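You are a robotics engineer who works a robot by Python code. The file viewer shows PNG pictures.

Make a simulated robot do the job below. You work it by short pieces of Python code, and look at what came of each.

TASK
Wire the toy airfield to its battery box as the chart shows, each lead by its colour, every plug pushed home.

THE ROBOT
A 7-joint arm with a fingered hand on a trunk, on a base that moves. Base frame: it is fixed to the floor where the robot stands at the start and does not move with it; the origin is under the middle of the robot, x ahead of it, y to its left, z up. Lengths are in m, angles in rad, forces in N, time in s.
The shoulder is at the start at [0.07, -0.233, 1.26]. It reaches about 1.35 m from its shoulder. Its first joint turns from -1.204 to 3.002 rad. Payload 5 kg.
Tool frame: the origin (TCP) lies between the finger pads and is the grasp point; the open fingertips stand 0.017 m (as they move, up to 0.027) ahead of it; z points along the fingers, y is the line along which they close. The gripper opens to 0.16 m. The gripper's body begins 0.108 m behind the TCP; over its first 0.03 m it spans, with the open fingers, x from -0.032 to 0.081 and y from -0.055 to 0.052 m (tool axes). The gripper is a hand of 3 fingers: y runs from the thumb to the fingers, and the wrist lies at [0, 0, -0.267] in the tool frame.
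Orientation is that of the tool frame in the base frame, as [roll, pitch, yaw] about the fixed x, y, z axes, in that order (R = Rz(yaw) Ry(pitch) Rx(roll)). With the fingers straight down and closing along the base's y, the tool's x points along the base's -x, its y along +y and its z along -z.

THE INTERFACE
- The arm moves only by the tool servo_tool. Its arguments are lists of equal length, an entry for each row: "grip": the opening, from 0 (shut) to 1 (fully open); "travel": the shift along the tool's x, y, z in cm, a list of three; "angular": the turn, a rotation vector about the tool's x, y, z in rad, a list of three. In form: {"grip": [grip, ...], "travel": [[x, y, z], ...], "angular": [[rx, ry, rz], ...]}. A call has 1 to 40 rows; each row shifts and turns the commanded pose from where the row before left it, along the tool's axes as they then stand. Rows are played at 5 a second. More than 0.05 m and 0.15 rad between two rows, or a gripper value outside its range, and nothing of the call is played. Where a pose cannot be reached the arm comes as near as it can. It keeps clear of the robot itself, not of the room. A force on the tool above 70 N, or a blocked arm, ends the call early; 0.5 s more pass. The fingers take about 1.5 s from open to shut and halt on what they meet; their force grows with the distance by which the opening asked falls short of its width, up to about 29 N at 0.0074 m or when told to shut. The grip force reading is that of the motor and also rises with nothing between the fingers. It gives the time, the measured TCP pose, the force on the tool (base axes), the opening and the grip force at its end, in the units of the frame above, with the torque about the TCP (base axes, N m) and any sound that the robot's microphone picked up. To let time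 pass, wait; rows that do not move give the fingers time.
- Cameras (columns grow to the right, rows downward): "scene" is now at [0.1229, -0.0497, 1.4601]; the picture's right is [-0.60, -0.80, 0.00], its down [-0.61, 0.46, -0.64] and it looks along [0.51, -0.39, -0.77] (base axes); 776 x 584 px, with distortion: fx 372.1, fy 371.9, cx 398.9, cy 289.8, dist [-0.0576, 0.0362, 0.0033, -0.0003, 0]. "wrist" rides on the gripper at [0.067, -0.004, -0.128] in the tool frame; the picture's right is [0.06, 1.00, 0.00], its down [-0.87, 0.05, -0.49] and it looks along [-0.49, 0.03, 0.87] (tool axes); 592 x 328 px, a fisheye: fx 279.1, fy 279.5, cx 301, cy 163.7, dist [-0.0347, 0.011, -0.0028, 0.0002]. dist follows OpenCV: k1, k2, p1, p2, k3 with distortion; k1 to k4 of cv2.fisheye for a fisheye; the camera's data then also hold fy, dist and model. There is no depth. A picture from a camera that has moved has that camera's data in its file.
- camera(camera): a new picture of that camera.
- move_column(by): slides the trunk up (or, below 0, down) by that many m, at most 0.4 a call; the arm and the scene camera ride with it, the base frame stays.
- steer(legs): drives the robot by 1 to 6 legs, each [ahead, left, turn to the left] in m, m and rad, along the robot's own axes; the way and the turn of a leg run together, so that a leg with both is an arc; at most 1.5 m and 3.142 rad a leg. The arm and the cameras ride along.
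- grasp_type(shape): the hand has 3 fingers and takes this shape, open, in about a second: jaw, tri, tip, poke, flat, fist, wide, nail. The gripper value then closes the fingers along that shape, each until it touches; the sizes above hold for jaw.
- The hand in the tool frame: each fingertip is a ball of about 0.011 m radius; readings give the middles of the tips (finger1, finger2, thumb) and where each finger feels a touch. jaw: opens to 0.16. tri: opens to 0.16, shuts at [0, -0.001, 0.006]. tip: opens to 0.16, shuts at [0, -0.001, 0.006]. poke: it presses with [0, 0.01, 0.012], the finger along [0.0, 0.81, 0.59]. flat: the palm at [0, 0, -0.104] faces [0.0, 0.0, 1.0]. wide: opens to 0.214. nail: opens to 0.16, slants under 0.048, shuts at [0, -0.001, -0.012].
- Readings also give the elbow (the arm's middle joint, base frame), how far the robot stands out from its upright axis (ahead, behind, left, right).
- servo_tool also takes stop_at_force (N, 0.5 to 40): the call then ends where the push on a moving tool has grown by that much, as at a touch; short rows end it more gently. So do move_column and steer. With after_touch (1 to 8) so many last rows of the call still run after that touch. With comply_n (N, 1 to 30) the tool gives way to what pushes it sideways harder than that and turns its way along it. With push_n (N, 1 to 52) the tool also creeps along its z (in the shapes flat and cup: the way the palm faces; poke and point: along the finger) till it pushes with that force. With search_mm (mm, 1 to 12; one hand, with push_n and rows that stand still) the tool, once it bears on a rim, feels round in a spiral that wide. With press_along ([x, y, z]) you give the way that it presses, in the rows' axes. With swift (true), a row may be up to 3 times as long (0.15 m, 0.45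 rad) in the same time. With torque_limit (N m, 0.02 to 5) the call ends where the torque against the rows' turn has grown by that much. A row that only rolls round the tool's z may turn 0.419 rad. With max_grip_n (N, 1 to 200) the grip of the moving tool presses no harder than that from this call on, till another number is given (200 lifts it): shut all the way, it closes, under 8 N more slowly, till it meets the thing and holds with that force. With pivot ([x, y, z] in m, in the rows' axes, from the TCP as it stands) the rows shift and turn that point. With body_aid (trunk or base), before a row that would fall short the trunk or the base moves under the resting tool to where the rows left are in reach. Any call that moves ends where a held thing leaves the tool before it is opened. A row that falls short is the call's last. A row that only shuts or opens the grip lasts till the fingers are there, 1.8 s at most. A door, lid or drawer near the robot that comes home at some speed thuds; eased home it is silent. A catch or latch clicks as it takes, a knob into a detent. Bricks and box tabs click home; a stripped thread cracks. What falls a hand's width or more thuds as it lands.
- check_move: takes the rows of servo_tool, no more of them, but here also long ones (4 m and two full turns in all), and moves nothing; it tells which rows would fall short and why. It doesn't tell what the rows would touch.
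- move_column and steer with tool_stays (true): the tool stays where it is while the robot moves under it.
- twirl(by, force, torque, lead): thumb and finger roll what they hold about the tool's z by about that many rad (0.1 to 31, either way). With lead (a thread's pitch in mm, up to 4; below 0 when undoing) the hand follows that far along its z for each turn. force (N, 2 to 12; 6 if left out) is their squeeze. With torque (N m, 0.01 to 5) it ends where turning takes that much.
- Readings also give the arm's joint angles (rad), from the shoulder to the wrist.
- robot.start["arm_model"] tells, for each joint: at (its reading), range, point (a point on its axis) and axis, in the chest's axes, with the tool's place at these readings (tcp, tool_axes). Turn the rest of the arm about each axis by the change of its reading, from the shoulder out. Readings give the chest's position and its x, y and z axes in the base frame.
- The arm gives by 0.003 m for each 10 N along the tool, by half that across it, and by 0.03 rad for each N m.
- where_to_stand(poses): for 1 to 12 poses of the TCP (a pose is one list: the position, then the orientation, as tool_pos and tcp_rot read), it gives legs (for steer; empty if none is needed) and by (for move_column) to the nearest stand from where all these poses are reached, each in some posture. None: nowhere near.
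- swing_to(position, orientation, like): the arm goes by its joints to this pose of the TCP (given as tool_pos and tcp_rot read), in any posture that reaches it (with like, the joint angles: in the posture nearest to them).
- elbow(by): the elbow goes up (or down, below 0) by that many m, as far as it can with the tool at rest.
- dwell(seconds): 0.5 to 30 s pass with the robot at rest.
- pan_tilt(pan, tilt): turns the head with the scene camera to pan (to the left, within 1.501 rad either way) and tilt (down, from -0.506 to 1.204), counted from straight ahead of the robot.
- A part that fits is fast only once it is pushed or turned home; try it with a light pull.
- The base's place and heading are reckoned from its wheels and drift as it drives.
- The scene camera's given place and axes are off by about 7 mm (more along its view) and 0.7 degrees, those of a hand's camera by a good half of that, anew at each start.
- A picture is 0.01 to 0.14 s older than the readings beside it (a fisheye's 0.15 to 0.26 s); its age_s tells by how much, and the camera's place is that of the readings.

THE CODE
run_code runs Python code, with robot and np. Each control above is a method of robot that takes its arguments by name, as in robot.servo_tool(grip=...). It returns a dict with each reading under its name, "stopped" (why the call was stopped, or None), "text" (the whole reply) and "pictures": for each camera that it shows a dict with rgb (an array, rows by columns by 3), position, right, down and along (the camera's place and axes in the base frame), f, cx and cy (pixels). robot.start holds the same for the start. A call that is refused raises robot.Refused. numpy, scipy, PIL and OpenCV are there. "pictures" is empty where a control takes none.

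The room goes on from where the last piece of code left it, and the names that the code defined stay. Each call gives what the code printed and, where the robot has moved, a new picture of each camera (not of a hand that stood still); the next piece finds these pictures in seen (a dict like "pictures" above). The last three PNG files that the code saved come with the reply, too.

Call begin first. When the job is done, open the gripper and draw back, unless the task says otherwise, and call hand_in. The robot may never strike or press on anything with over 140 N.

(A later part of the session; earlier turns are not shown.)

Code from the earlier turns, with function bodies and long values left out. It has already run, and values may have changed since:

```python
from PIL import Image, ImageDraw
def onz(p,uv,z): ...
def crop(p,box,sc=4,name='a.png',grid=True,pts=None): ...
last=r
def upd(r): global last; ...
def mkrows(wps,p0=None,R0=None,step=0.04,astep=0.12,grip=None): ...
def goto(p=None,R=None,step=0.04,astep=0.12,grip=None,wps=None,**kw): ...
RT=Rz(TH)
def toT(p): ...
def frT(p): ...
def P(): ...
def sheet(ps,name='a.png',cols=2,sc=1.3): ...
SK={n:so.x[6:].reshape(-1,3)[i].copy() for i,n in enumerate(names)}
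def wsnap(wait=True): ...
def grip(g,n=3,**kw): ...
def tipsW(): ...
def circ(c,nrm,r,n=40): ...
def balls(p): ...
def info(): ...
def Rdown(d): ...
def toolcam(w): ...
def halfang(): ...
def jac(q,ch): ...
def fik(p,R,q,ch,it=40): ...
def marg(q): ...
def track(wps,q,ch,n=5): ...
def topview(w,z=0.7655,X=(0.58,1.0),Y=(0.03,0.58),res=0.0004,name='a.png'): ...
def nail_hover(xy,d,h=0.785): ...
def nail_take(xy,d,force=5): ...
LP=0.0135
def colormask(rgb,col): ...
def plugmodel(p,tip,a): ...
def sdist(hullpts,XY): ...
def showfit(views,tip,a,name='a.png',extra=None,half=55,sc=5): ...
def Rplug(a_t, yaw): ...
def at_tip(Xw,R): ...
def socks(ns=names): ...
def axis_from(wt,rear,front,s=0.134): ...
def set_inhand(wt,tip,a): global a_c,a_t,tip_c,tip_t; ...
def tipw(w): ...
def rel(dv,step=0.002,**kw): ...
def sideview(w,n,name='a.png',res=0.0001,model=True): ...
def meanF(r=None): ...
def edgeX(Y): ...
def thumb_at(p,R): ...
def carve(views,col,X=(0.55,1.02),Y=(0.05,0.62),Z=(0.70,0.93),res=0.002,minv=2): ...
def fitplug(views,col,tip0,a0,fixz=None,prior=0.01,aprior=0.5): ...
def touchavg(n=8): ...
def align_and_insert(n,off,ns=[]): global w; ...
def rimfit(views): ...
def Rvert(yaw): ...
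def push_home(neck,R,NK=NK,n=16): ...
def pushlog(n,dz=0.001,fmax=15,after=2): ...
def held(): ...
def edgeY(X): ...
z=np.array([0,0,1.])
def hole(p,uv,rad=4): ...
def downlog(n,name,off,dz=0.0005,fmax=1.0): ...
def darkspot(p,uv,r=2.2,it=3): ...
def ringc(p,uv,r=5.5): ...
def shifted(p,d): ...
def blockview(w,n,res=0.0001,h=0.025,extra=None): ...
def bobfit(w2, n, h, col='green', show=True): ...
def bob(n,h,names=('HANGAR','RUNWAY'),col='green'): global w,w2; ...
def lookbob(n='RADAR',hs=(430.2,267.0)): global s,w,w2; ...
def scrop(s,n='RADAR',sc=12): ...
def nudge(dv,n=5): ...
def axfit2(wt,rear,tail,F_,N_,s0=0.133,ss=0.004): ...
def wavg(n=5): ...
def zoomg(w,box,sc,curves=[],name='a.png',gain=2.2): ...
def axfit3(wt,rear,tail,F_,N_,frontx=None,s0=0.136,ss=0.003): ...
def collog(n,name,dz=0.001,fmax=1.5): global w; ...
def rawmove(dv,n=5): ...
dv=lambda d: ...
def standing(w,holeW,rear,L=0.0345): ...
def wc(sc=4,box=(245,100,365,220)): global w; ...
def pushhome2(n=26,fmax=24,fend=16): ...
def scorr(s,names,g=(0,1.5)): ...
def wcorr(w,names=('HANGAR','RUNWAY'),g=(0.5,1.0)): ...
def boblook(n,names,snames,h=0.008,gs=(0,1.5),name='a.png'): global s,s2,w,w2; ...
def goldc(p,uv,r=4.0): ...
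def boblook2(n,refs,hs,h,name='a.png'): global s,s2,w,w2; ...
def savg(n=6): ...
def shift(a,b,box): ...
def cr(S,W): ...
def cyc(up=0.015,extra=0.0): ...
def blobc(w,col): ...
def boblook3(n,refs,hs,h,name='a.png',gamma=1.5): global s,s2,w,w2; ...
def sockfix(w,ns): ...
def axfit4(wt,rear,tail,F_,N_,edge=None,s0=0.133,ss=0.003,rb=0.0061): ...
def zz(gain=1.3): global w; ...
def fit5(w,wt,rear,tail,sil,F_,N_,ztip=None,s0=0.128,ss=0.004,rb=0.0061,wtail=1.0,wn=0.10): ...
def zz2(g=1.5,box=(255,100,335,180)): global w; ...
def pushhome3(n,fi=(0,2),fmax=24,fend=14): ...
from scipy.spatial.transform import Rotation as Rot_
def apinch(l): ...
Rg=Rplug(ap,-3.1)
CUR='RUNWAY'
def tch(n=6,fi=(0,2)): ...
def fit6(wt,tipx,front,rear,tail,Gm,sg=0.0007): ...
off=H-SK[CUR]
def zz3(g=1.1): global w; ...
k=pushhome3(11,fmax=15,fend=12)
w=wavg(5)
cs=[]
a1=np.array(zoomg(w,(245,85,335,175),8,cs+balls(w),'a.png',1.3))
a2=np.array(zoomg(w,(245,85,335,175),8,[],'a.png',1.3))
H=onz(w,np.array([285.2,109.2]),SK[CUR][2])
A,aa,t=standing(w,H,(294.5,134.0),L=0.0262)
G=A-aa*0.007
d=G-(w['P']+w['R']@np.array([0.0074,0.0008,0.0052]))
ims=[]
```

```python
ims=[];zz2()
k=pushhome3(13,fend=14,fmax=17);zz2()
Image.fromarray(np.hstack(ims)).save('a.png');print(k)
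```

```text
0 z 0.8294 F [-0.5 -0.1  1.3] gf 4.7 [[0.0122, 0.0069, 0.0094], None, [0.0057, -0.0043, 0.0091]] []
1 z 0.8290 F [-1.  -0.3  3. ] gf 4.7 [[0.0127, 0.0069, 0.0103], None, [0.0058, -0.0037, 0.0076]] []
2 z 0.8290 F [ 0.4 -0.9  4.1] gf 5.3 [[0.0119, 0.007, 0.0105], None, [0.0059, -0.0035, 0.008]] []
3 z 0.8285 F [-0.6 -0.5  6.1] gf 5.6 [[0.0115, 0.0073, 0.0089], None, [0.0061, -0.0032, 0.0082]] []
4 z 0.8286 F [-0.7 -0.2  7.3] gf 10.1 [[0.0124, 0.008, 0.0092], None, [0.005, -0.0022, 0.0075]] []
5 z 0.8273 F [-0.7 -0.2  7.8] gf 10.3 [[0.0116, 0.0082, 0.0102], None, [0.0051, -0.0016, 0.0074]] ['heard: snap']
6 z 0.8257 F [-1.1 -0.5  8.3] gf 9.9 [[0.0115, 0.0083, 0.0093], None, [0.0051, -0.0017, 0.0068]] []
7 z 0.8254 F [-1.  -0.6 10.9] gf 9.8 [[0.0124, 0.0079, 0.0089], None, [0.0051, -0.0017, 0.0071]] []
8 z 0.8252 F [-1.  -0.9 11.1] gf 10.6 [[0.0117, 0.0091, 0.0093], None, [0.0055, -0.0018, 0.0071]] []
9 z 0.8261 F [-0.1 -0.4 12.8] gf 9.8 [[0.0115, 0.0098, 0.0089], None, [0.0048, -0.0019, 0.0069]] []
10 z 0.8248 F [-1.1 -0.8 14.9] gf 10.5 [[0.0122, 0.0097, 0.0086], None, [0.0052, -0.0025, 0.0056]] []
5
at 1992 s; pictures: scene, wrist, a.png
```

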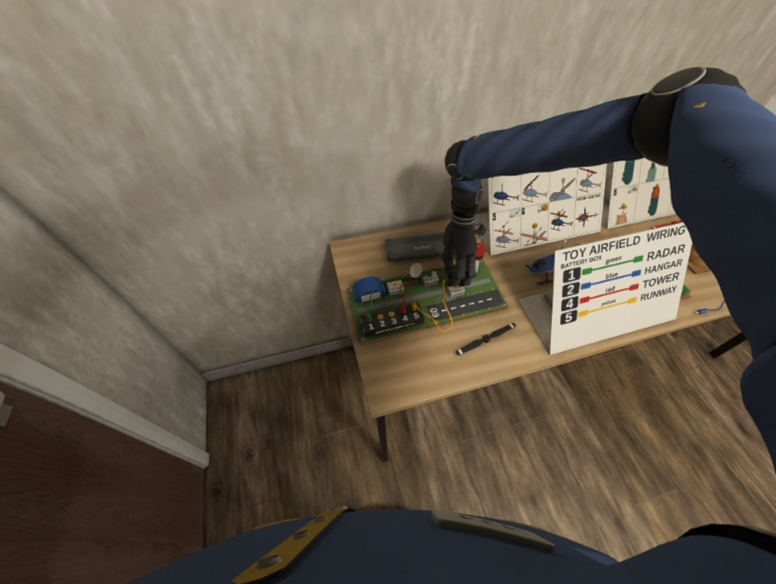

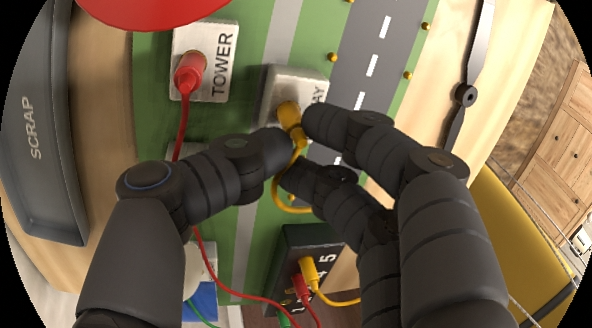

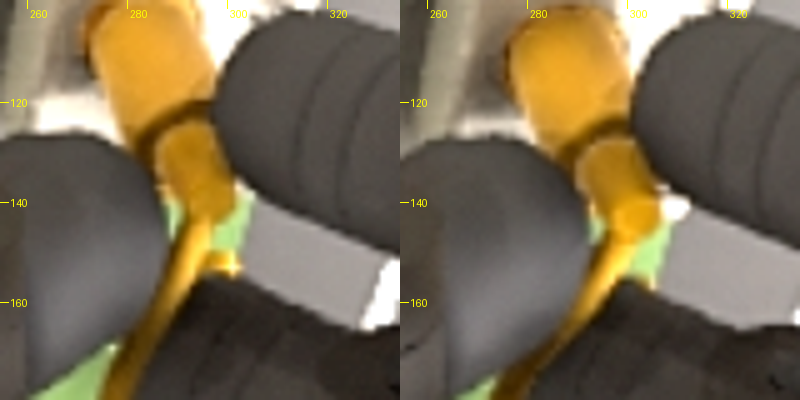

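```python
rawmove([0,0,0.005])
grip(0.2,n=5,max_grip_n=200)
goto(P()+[0,0,0.03],step=0.008,stop_at_force=3);w1=wsnap()
goto(P()+[-0.01,0,0.08],step=0.02,stop_at_force=3)
goto([0.78,0.20,0.97],Rvert(-0.3),grip=0.9);w2=wavg(2)
goto([0.78,0.40,0.97],Rvert(-0.3),grip=0.9);w3=wavg(2)
sheet([w1,w2,w3])
topview(w2,z=0.765,X=(0.60,1.0),Y=(0.03,0.5),res=0.0005,name='b.png')
```

```text
[0.9045 0.2333 0.827 ] [-0.3 -0.3  4.8] 10.5 [[0.012, 0.0086, 0.0087], None, [0.0054, -0.0023, 0.007]]
at 2007 s; pictures: scene, wrist, a.png, b.png
```

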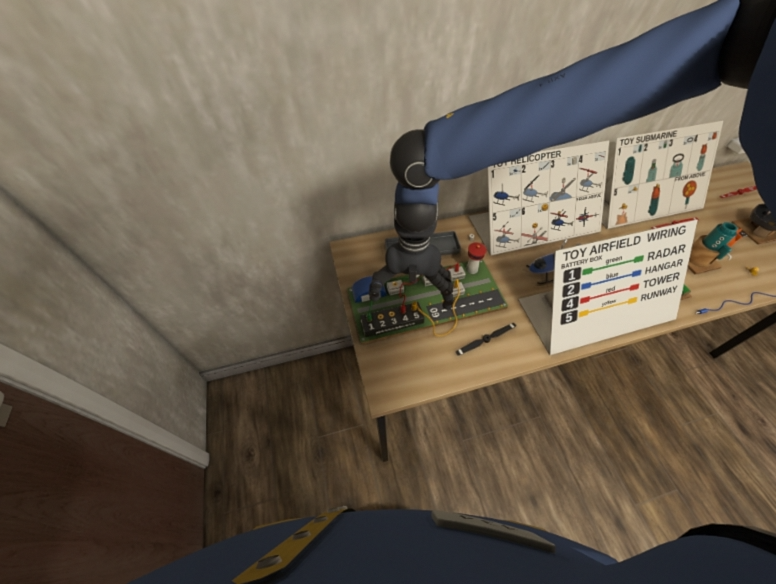

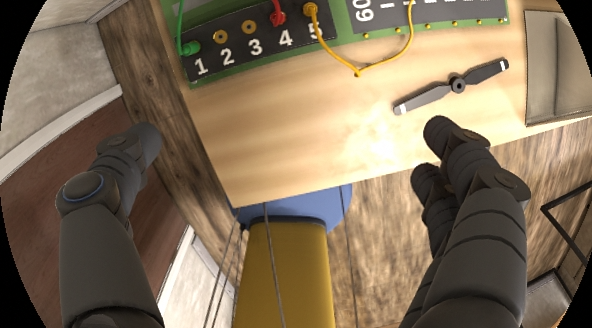

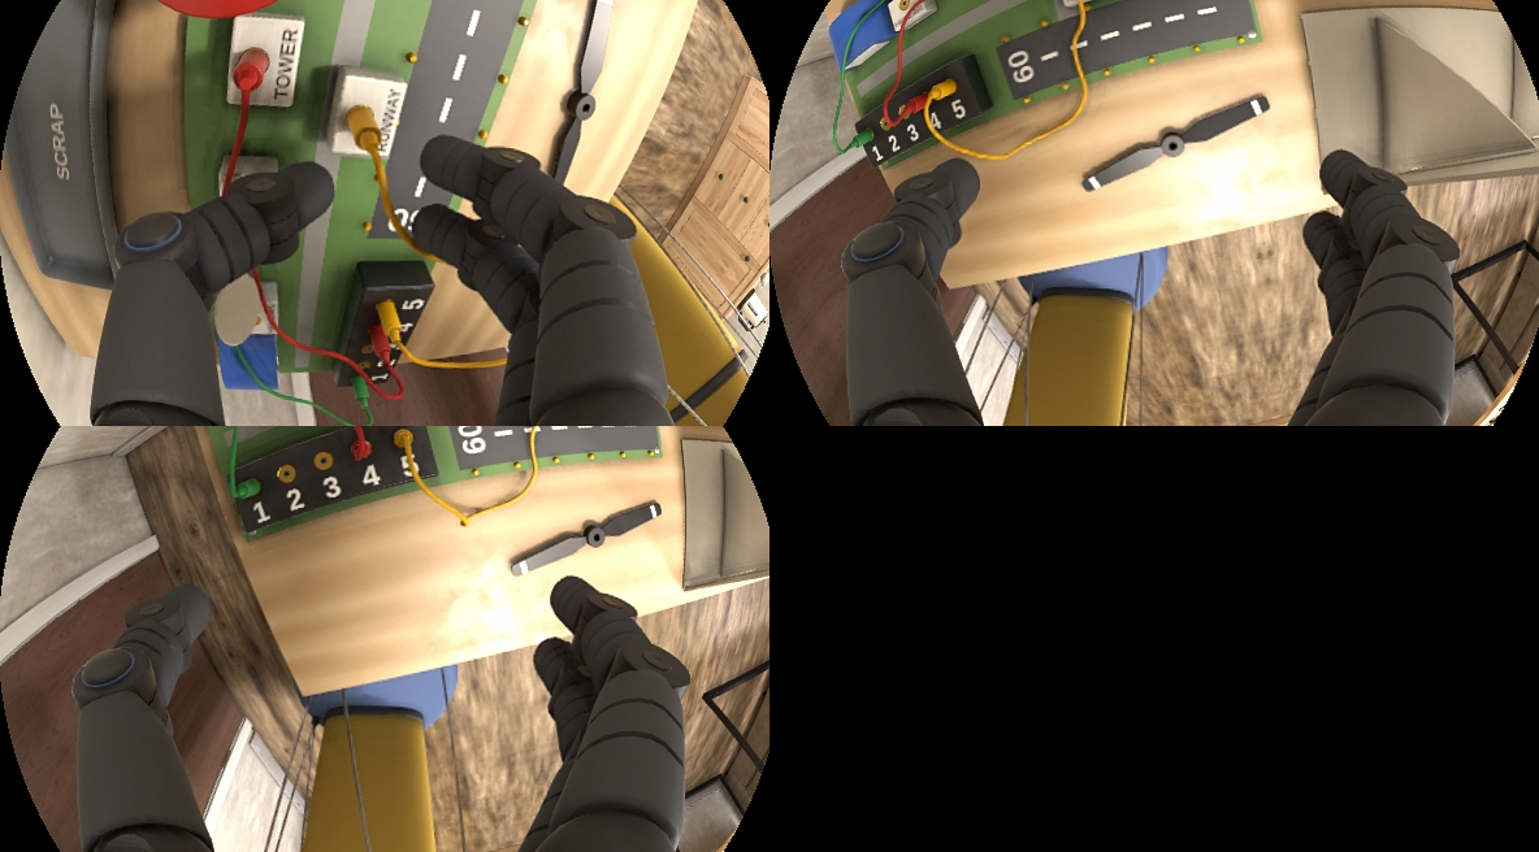

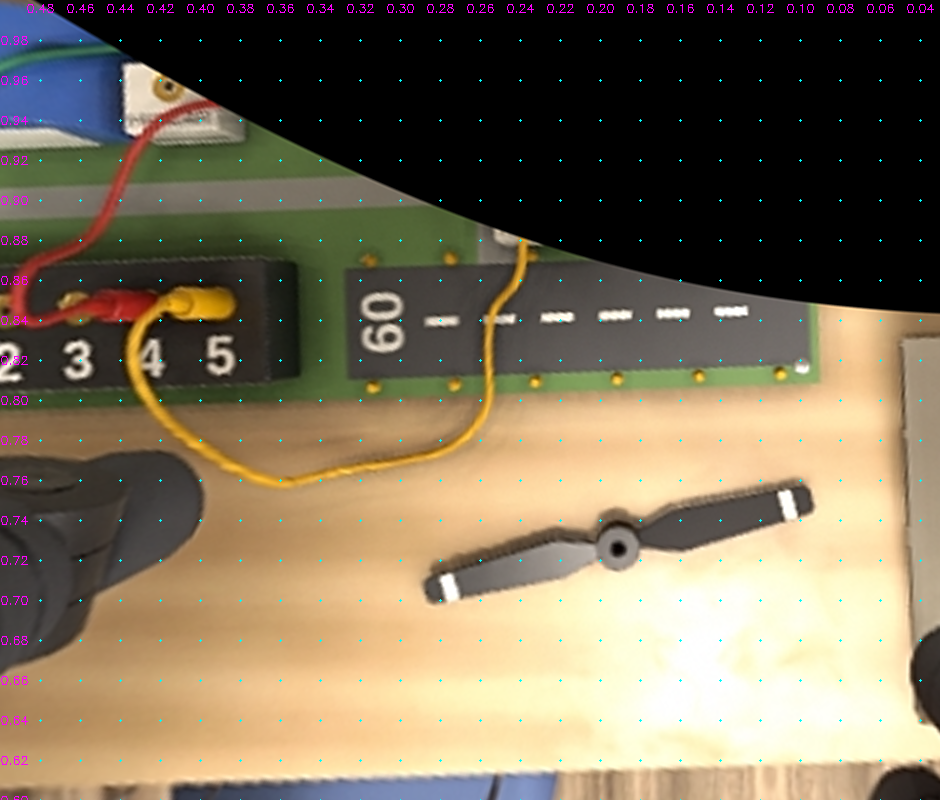

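```python
print(robot.start['arm_model']['range'] if 'range' in robot.start['arm_model'] else [ (j['range']) for j in robot.start['arm_model']['joints']] if 'joints' in robot.start['arm_model'] else robot.start['arm_model'])
goto([0.70,0.42,1.0],Rvert(-1.0),grip=0.5)
upd(robot.pan_tilt(pan=-0.6,tilt=0.75))
s=savg(3)
Image.fromarray(s['rgb']).resize((1552,1168)).save('a.png')
print(last['robot x, y, heading'],last['stands out'],toT(last['chest position']),last['joint angles'],toT(last['elbow']))
```

```text
[[-1.15192, 2.96706], [-0.40143, 2.56563], [-2.56563, 2.56563], [0.03491, 2.51327], [-1.46608, 1.46608], [-2.00713, 2.00713], [-3.00197, 3.00197]]
[0.3998, 0.464, -0.678] [0.683, 0.28, 0.28, 0.514] [0.1802 0.5844 1.5003] [1.651, 0.401, -2.011, 2.155, -1.187, -0.169, -0.688] [0.6482 0.0264 1.5288]
at 2010 s; pictures: scene, wrist, a.png
```

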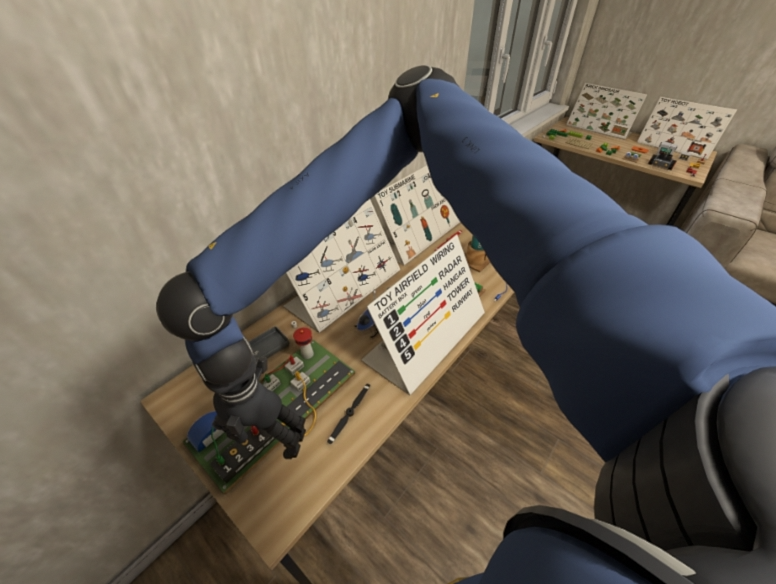

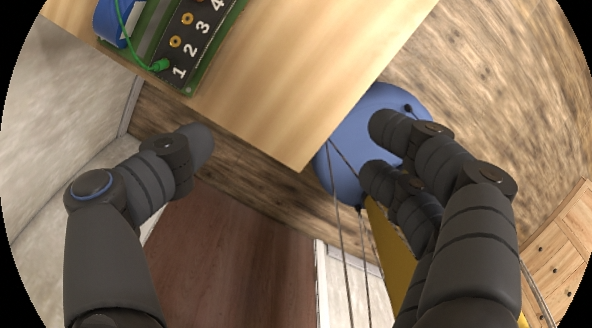

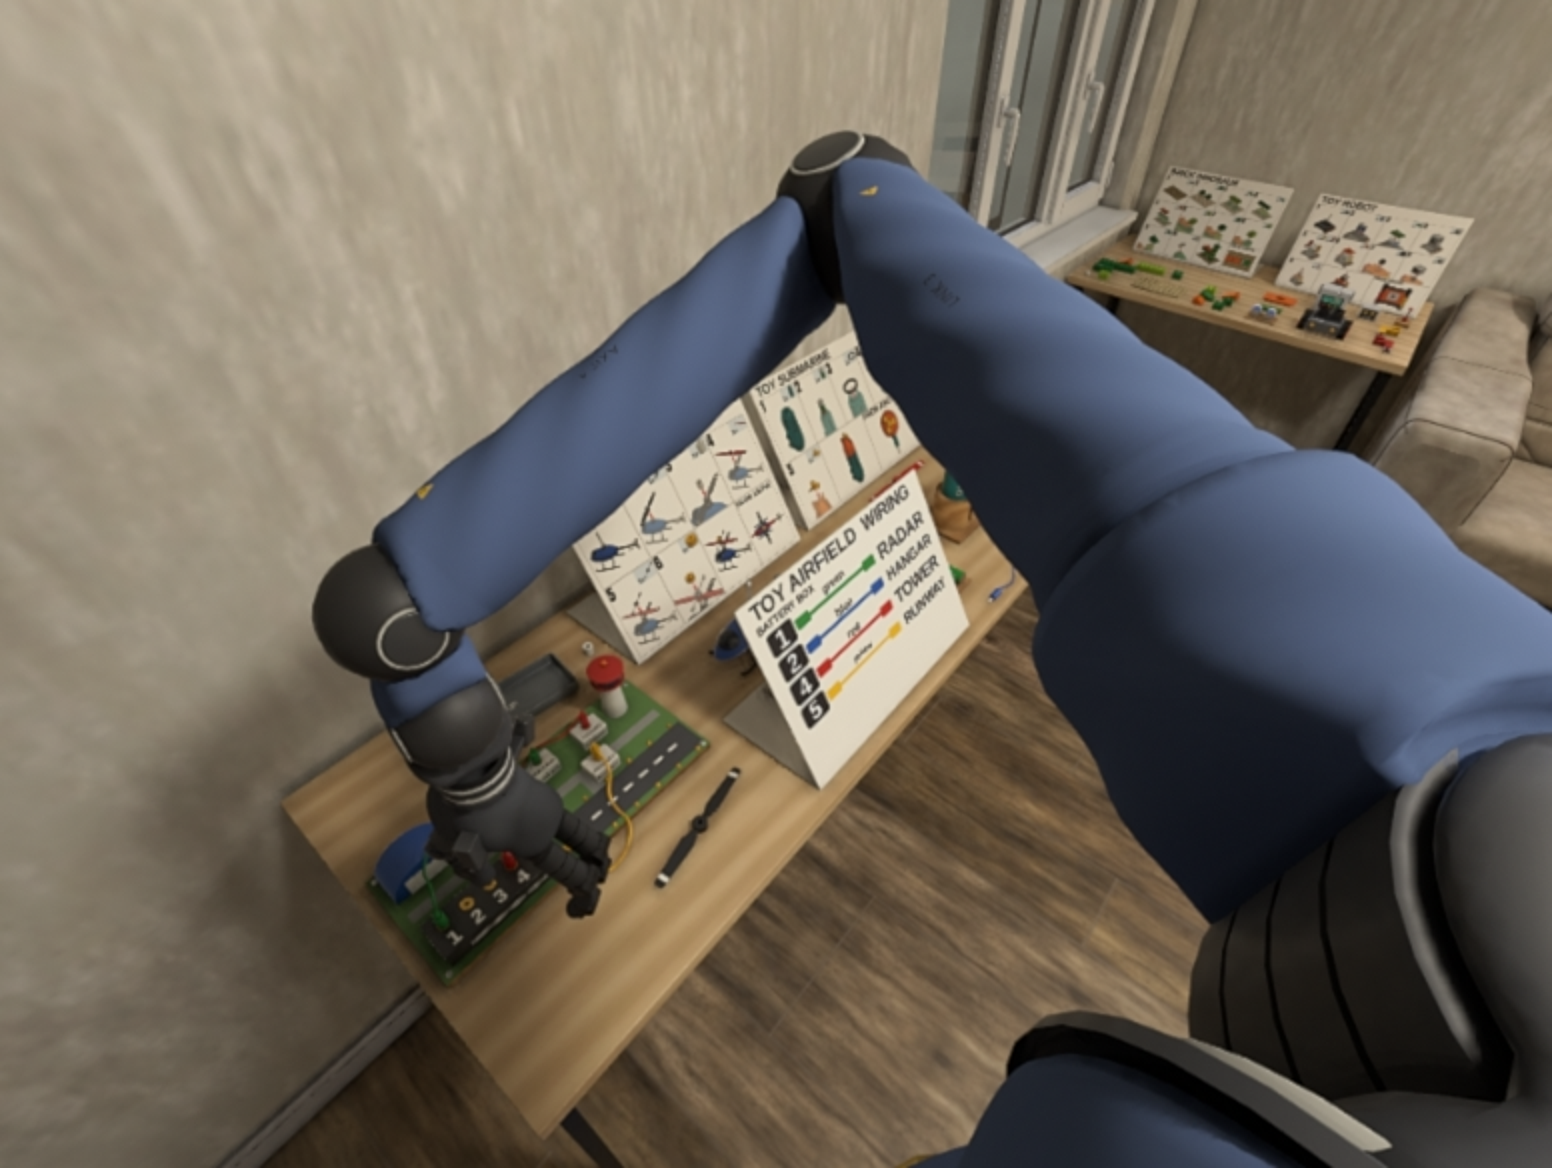

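```python
def chk2(W):
    c=robot.check_move(**mkrows(W,step=1.0,astep=2.0));return c['text'].split('\n')[0][:330]
for yw in (-1.57,-3.1):
    print(yw,chk2([([0.60,0.25,1.05],Rvert(-1.3)),([0.52,-0.1,1.05],Rvert((yw-1.3)/2)),([0.60,-0.5,0.95],Rvert(yw)),([0.65,-0.5,0.77],Rvert(yw))]))
print(chk2([([0.60,0.25,1.05],Rvert(-1.3)),([0.52,-0.1,1.05],Rvert(-2.2)),([0.54,-0.5,0.85],Rg),([0.58,-0.5,0.69],Rg)]))
def pose6(p,R): return list(frT(np.array(p,float)))+list(Rot_.from_matrix(RT@R).as_euler('xyz'))
print(robot.where_to_stand(poses=[pose6([0.65,-0.5,0.77],Rvert(-1.57)),pose6([0.58,-0.5,0.69],Rg),pose6([0.6,-0.62,1.2],Rg)])['text'])
```

```text
-1.57 every row is in reach
-3.1 every row is in reach
would fall short: row 4 (row 4: the arm is stretched; short by 0.038 m and 0.0 rad; the last pose is in reach with the trunk moved by -0.05 m; with body_aid the robot looks for a place from which the rows are in reach)
legs: [[0.075, -0.225, 0.0]]
by: -0.1
at 2010 s; pictures: scene, wrist
```

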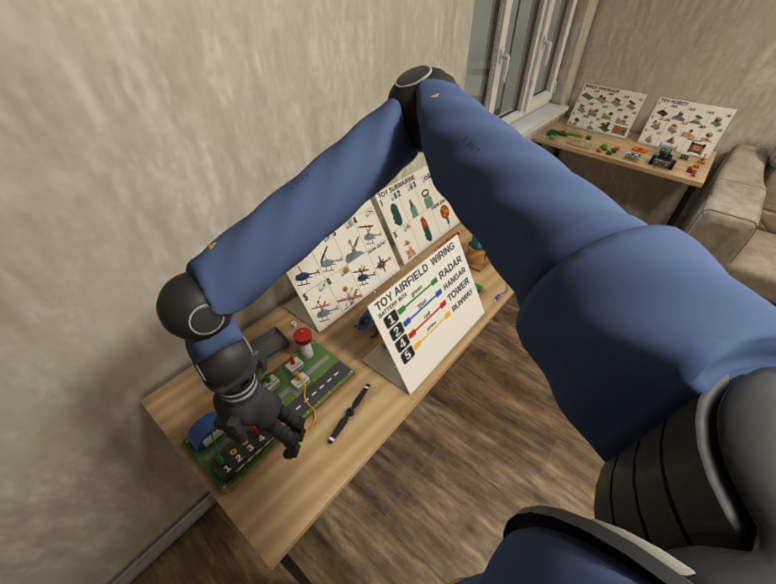

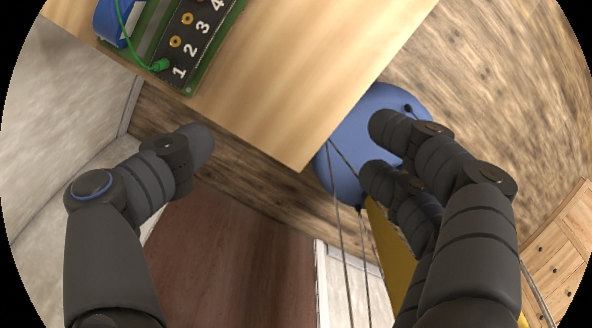

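```python
goto(wps=[([0.60,0.25,1.08],Rvert(-1.3)),([0.52,-0.1,1.08],Rvert(-1.5)),([0.54,-0.45,1.08],Rvert(-1.57)),([0.60,-0.56,1.08],Rvert(-1.57))],grip=0.5,step=0.04)
print(P(),toT(last['elbow']))
upd(robot.move_column(by=-0.14));grip(0.9)
w1=wavg(2);print(P(),toT(last['elbow']),last['joint angles'])
s=savg(2)
sheet([w1],sc=2,cols=1)
topview(w1,z=0.7655,X=(0.55,0.95),Y=(-0.95,-0.35),res=0.0005,name='b.png')
```

```text
[ 0.6001 -0.5598  1.0801] [ 0.3643 -0.1866  1.5201]
[ 0.5996 -0.5588  0.9408] [ 0.3629 -0.1858  1.3819] [1.702, 1.045, -2.241, 0.569, -1.299, 0.496, -2.253]
at 2022 s; pictures: scene, wrist, a.png, b.png
```

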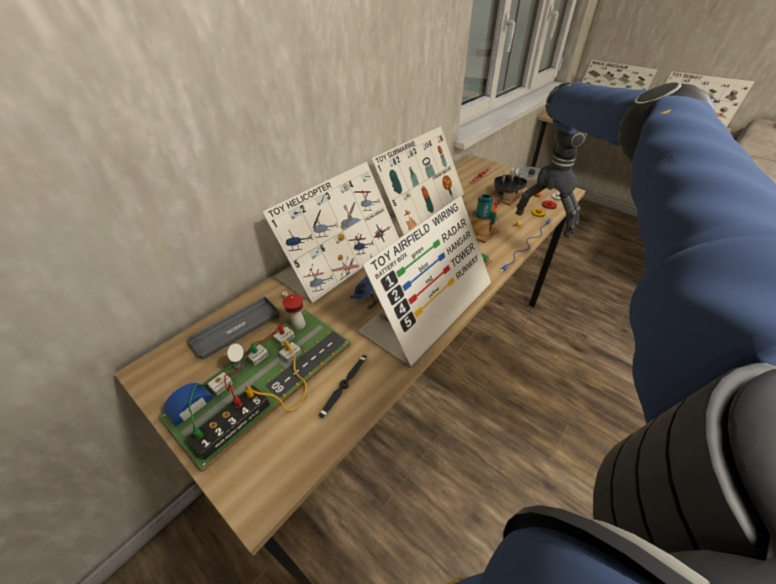

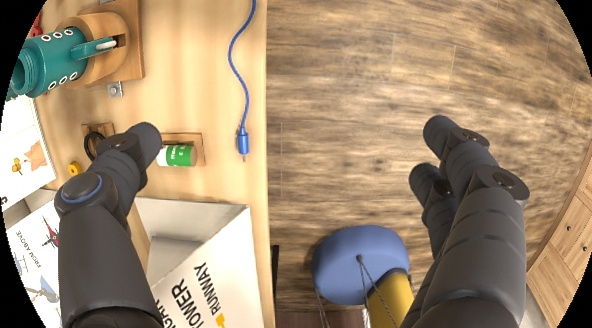

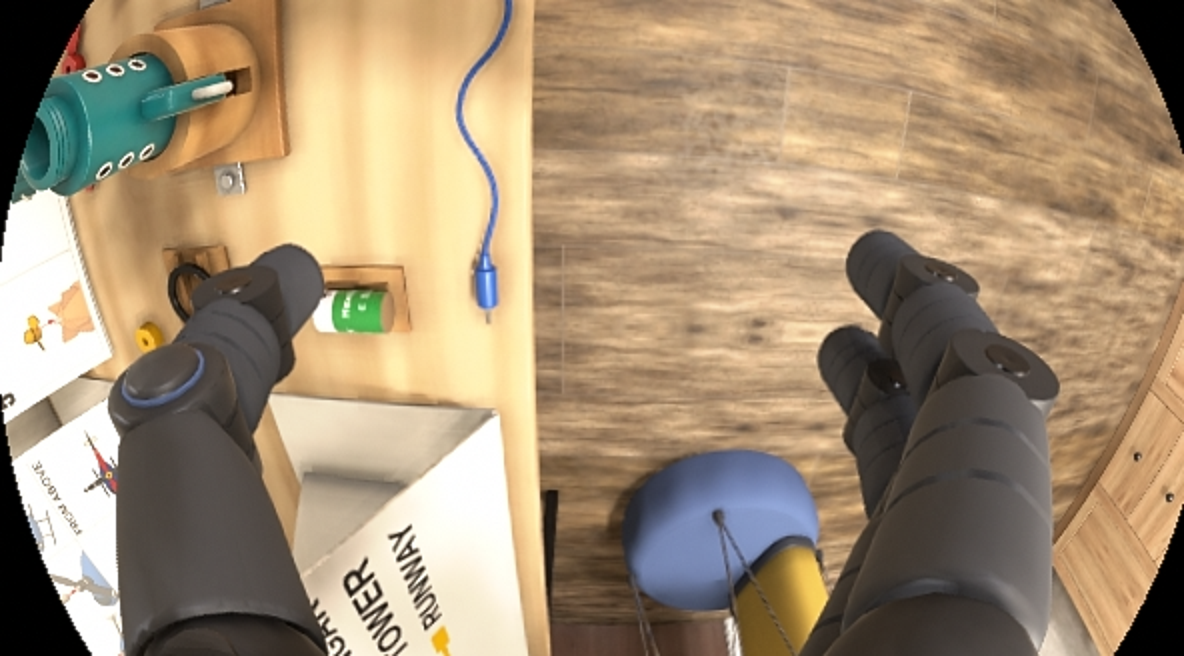

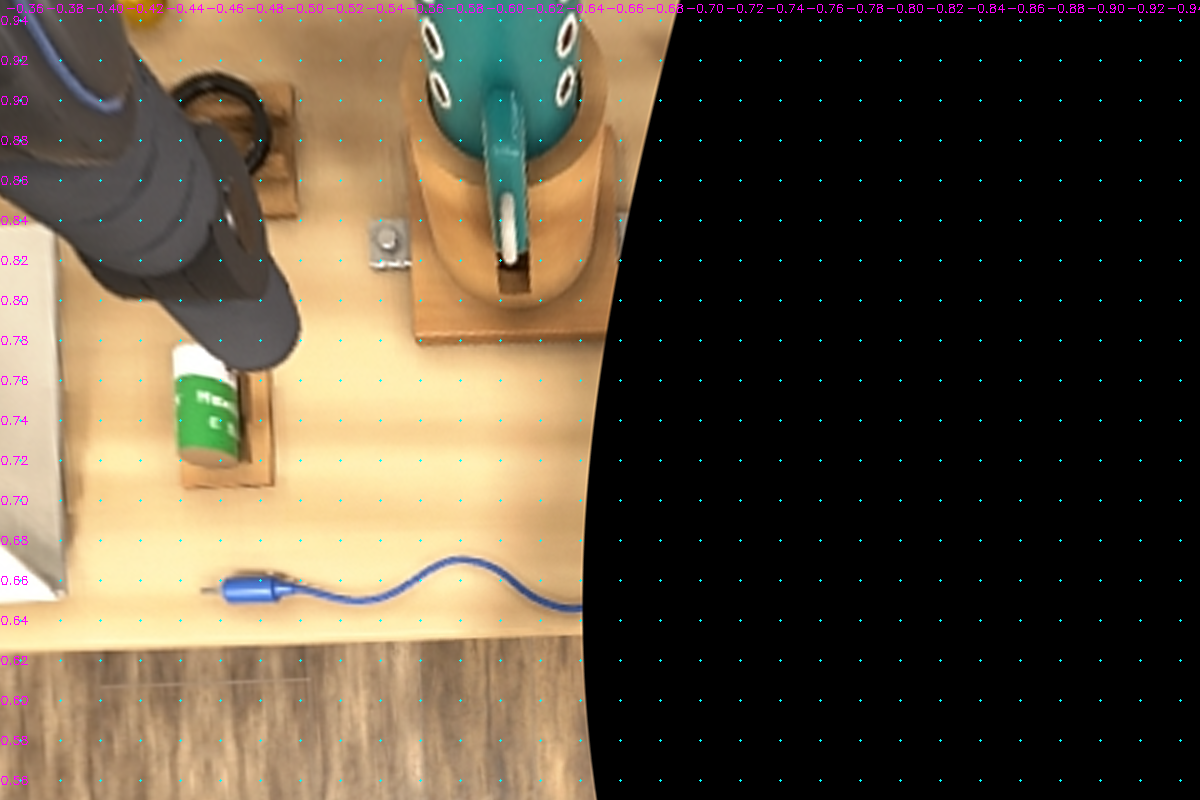

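```python
ang=0.3
d=np.array([np.sin(ang),np.cos(ang)]);Rb=Rdown(d);print(Rb.round(2))
xy=np.array([0.655,-0.482])
print(chk2([([xy[0],xy[1],0.86],Rb),([xy[0],xy[1],0.755],Rb)]))
goto([0.62,-0.53,0.92],Rb,grip=0.3)
upd(robot.grasp_type(shape='nail'));grip(0.14,max_grip_n=200)
goto([xy[0],xy[1],0.86],Rb,step=0.02);wa=wavg(2)
goto([xy[0],xy[1],0.815],Rb,step=0.02,stop_at_force=3);wb=wavg(3);info()
tp,aa=fitplug([wb],'blue',np.array([0.655,-0.45,0.7665]),[0,1.,0],fixz=0.7665);print(tp,aa)
sheet([wa,wb]);showfit([wb],tp,aa,name='b.png')
print(last['joint angles'])
```

```text
[[-0.3  -0.96  0.  ]
 [-0.96  0.3   0.  ]
 [ 0.    0.   -1.  ]]
every row is in reach
t 2032.4 p [ 0.6568 -0.484   0.815 ] F [0.2 0.5 0.7] op 0.0217 gf 0.1 tips [[0.0155, 0.0222, -0.0114], [-0.015, 0.0224, -0.012], [-0.0001, -0.0227, -0.0133]] touch None h [0.0663 0.0669 0.0684] {}
[ 0.6564 -0.4527  0.7665] [-0.0247  0.9997  0.    ]
[1.497, 1.051, -2.032, 0.749, -1.162, 0.347, -1.74]
at 2032 s; pictures: scene, wrist, a.png, b.png
```

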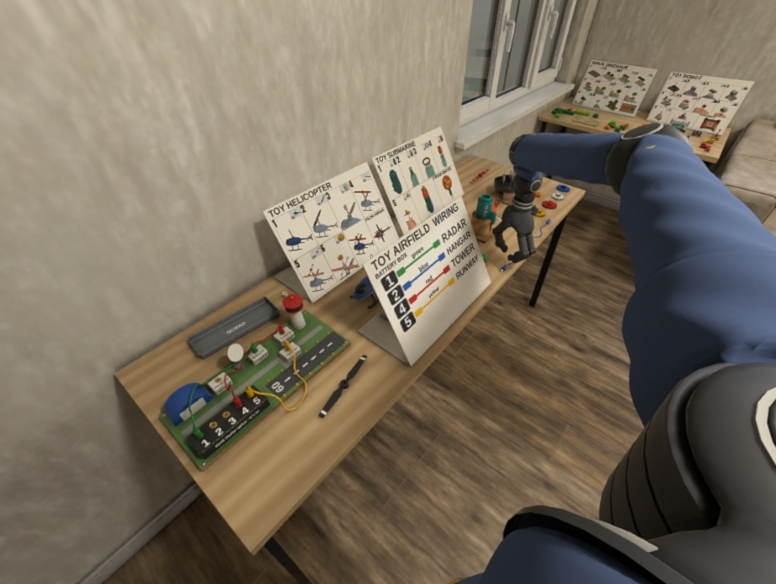

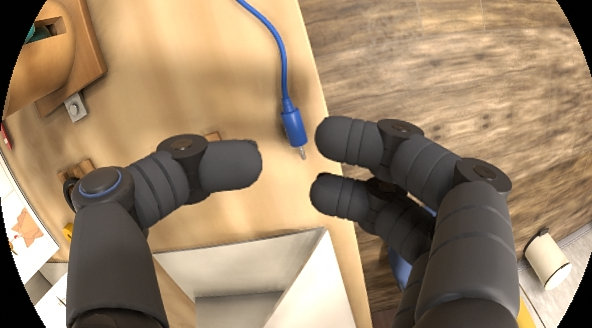

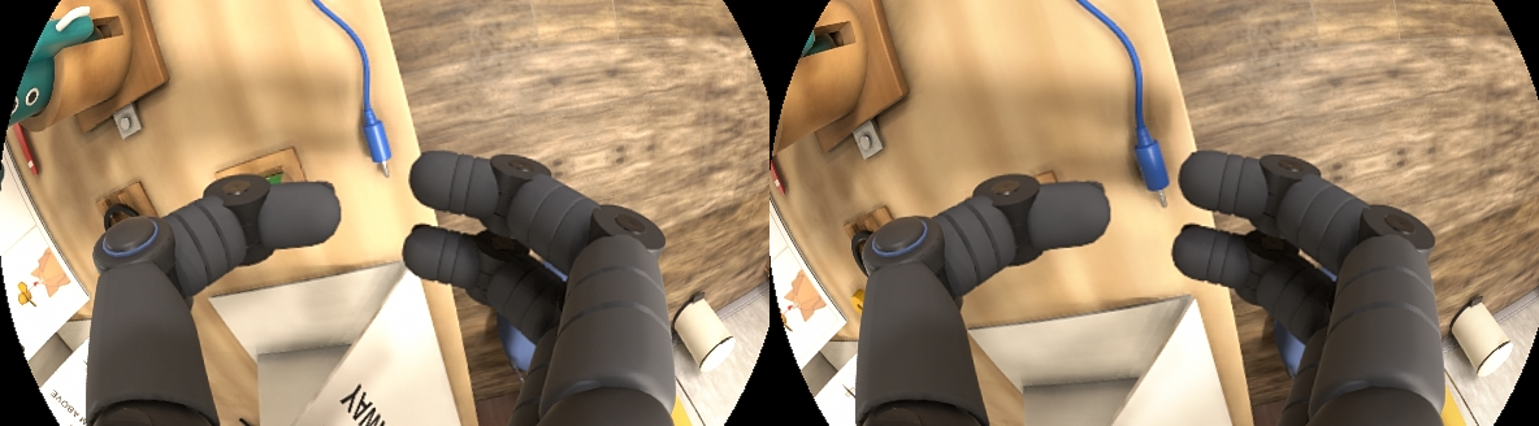

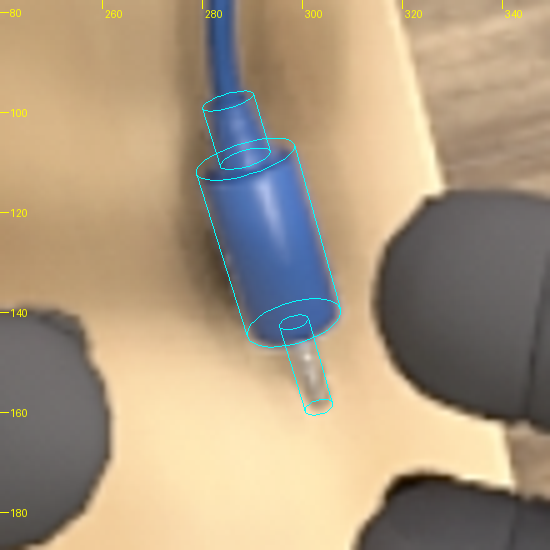

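```python
xy=(tp-aa*(LP+0.019))[:2]+np.array([-0.0015,0]);print(xy)
grip(0.165)
goto([xy[0],xy[1],0.785],Rb,step=0.008,stop_at_force=2);info();wa=wavg(2)
goto([xy[0],xy[1],0.771],Rb,step=0.004,stop_at_force=2);info();wb=wavg(2)
sheet([wa,wb],sc=1.6)
s=savg(3);crop(s,(460,220,560,300),9,'b.png',grid=False)
```

```text
[ 0.6557 -0.4852]
t 2035.0 p [ 0.6557 -0.4842  0.786 ] F [-0.5 -0.   0.3] op 0.0247 gf 0.1 tips [[0.0151, 0.023, -0.0108], [-0.0148, 0.0242, -0.0108], [0.0002, -0.0247, -0.0131]] touch None h [0.0369 0.0369 0.039 ] {}
t 2036.7 p [ 0.6564 -0.4855  0.7709] F [ 0.9  0.1 -0.2] op 0.0247 gf 0.0 tips [[0.0151, 0.023, -0.0108], [-0.0148, 0.0242, -0.0108], [0.0002, -0.0247, -0.0131]] touch None h [0.0218 0.0218 0.0239] {}
at 2037 s; pictures: scene, wrist, a.png, b.png
```

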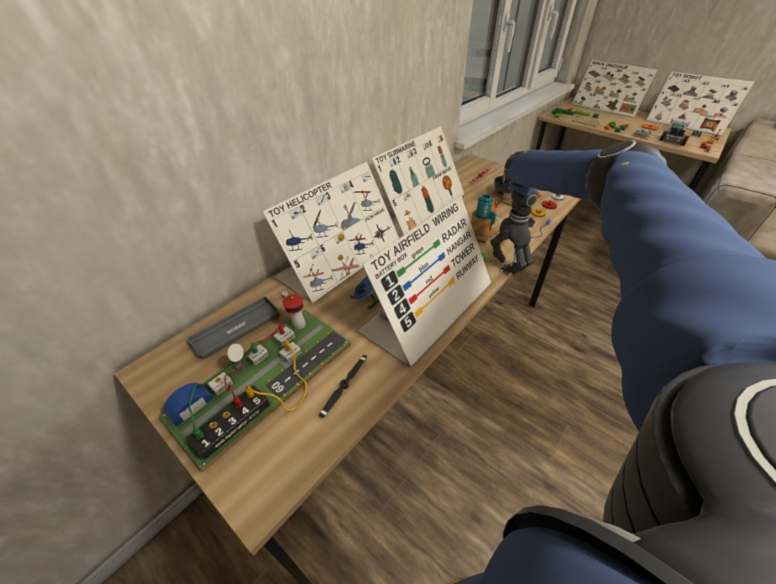

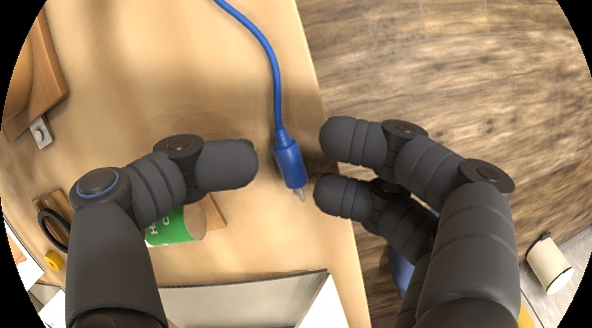

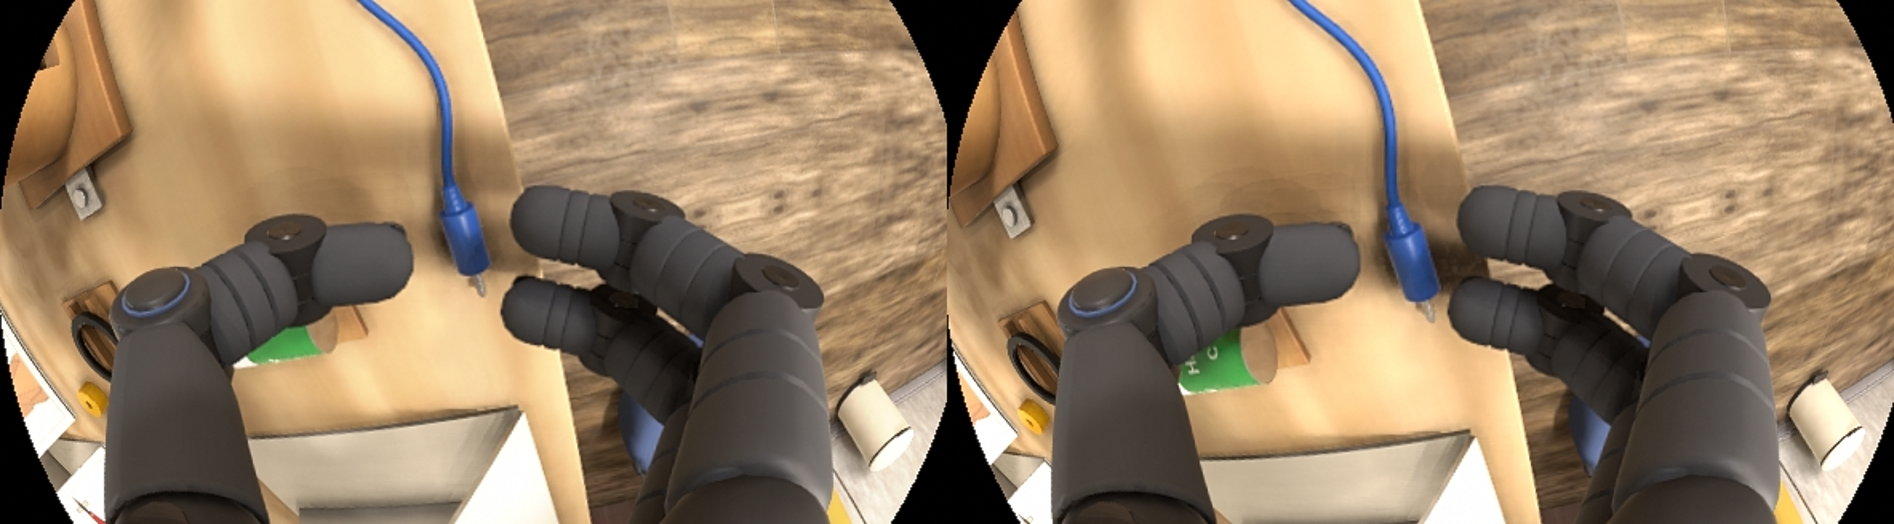

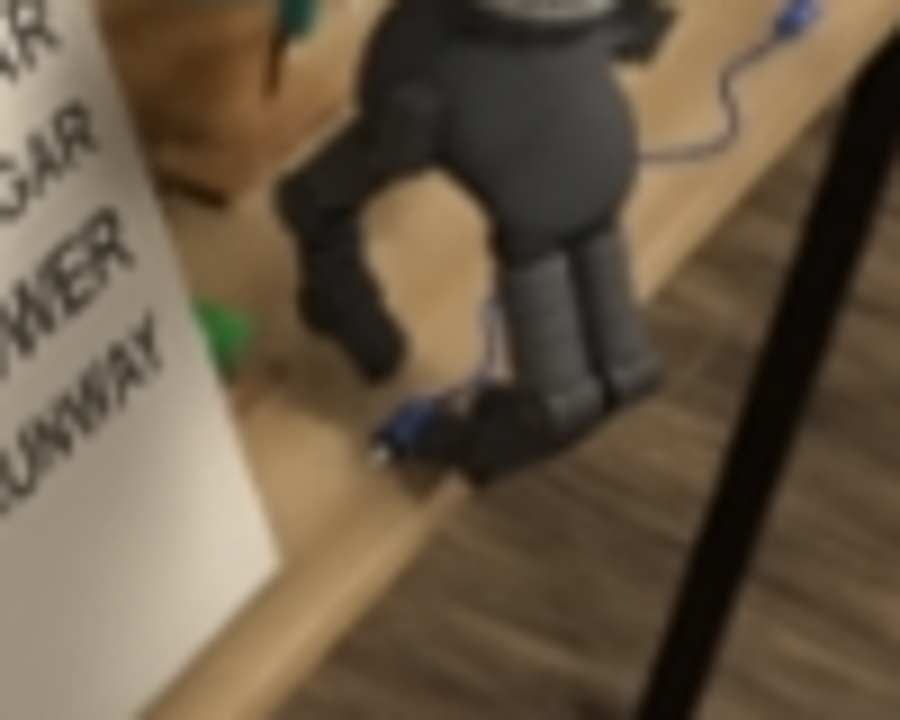

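```python
xy=xy+[0.0015,0]
nail_take(xy,d)
w=wavg(2);sheet([w],sc=2,cols=1);print(last['text'][:600])
```

```text
STOPPED: stopped in row 7: the force on the tool changed by as much as was asked; the commanded pose now lies on the row's line, as far along as the tool got
t 2039.7 p [ 0.6573 -0.4844  0.7601] F [-0.4 -0.7 -0.2] op 0.025 gf 0.1 tips [[0.0153, 0.023, -0.0116], [-0.0155, 0.0237, -0.0125], [0.0002, -0.0247, -0.0131]] touch None h [0.0115 0.0125 0.0134] {}
t 2042.1 p [ 0.6573 -0.4854  0.7577] F [-0.7  1.   3.5] op 0.0051 gf 5.5 tips [[0.0152, 0.0106, -0.0123], [-0.0147, 0.0129, -0.0123], [0.0003, -0.0163, -0.0126]] touch [[0.013, 0.0062, -0.0066], [-0.0151, 0.0074, -0.0073], [-0.0009, -0.0064, -0.0101]] h [0.0099 0.01   0.0104] {}
t 2042.9 p [ 0.6581 -0.484   0.7708] F [ 0.7 -0.1  0.1] op 0.0048 gf 5.2 tips [[0.0152, 0.0106, -0.0123], [-0.0146, 0.0123, -0.0104], [0.0003, -0.0163, -0.0126]] touch [[0.0112, 0.0021, -0.0084], [-0.0151, 0.0046, -0.0098], [-0.0011, -0.0075, -0.0102]] h [0.023  0.0211 0.0235] {}
time_s: 2043.4
tool_pos: [0.3998, -0.7125, 0.7704]
tcp_rot: [-3.136, 0.002, -2.3]
wrist_force: [-0.5, 0.2, 0.2]
mean force: [0.2, -0.03, -0.24]
ft_torque: [0.0, -0.01, -0.01]
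opening: 0.0048
gripper_force: 5.0
shape: nail
fingertips: [[0.0152, 0.0106, -0.0123], [-0.0146, 0.0123, -0.0104], [0.0003, -0.0163, -0.0126]]
touch: [[0.0111, 0.0015, -0.0094], [-0.015, 0.0047, -0.0093], [-0.0001, -0.0076, -0.0094]]
joint angles: [1.408, 1.012, -2.016, 0.682, -1.096, 0.38, -1.738]
elbow: [0.2714, -0.317, 1.2956]
trunk travel left (down, up): [-0.753, 0.187]
robot x, y, heading: [0.3998, 0.464, -0.678]
st
at 2043 s; pictures: scene, wrist, a.png
```

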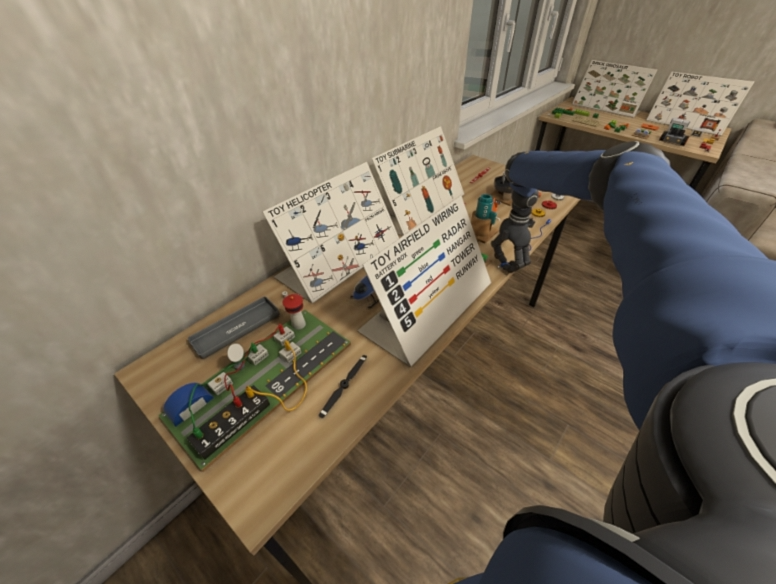

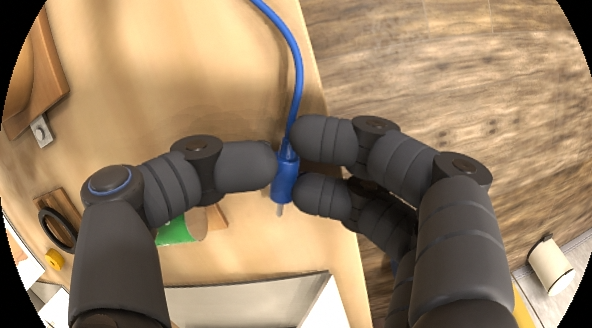

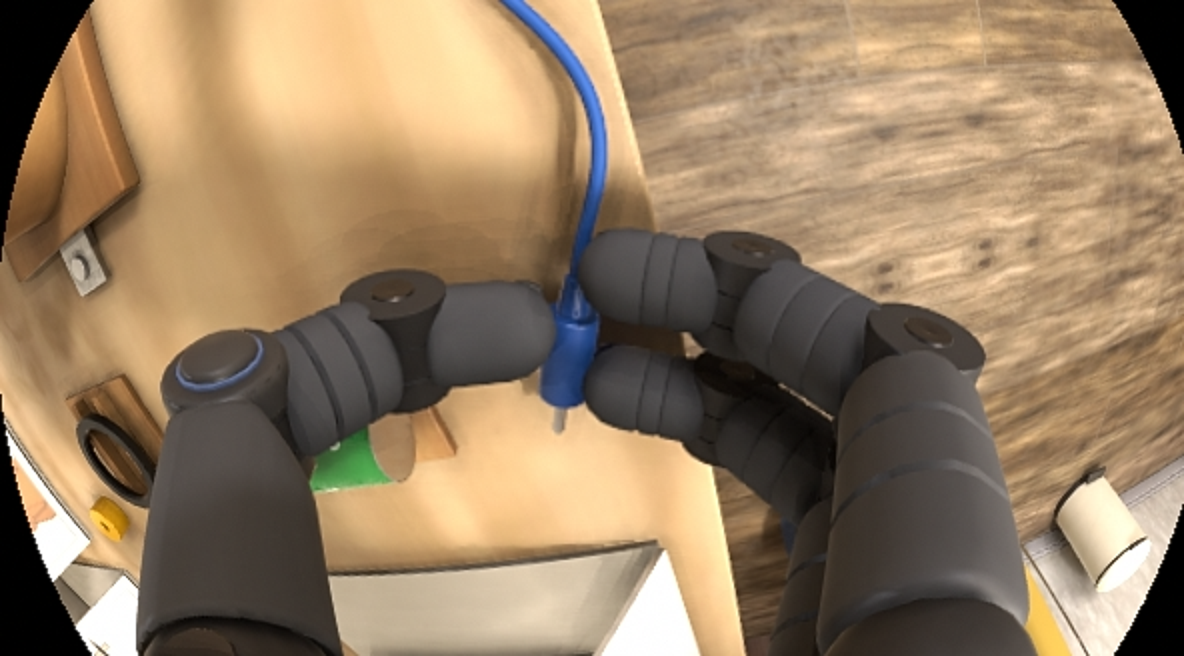

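```python
Rb2=Rvert(-1.57)
W=[([0.668,-0.50,0.82],Rvert(-1.7)),([0.672,-0.53,0.92],Rb2),([0.672,-0.54,1.03],Rb2)]
print(chk2(W))
ss_=[]
def scr(box=(460,130,600,300),sc=4,n=2): ss_.append(np.array(crop(savg(n),box,sc,'b.png',grid=False)))
for p_,R_ in W:
    r=goto(p_,R_,step=0.008,astep=0.05);print(P(),r.get('touch'),r['opening'])
    if r['stopped'] or not r.get('touch'): break
scr()
upd(robot.move_column(by=0.09,stop_at_force=3));scr();print(P(),last.get('touch'))
upd(robot.move_column(by=0.08,stop_at_force=3));upd(robot.dwell(seconds=3));scr();info()
Image.fromarray(np.hstack(ss_)).save('b.png')
```

```text
every row is in reach
[ 0.6678 -0.5003  0.8195] [[0.0105, 0.0017, -0.0094], [-0.0149, 0.0047, -0.0095], [-0.0016, -0.0072, -0.0105]] 0.0047
[ 0.6702 -0.5294  0.9203] [[0.0111, 0.0023, -0.0095], [-0.0139, 0.003, -0.0089], [-0.0012, -0.0071, -0.0097]] 0.0047
[ 0.6726 -0.5391  1.031 ] [[0.0112, 0.0026, -0.0079], [-0.0135, 0.0034, -0.0088], [-0.0007, -0.007, -0.0094]] 0.0046
[ 0.6719 -0.5395  1.1201] [[0.0105, 0.0034, -0.0077], [-0.0138, 0.0044, -0.0085], [-0.0012, -0.0067, -0.0083]]
t 2068.2 p [ 0.6725 -0.5404  1.1985] F [-0.4 -0.2  0.9] op 0.0042 gf 3.0 tips [[0.0152, 0.0106, -0.0123], [-0.0154, 0.0115, -0.0118], [0.0003, -0.0163, -0.0126]] touch [[0.011, 0.0034, -0.0077], [-0.0136, 0.0047, -0.0094], [-0.0005, -0.0067, -0.0093]] h [0.4508 0.4503 0.4511] {}
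at 2068 s; pictures: scene, wrist, b.png
```

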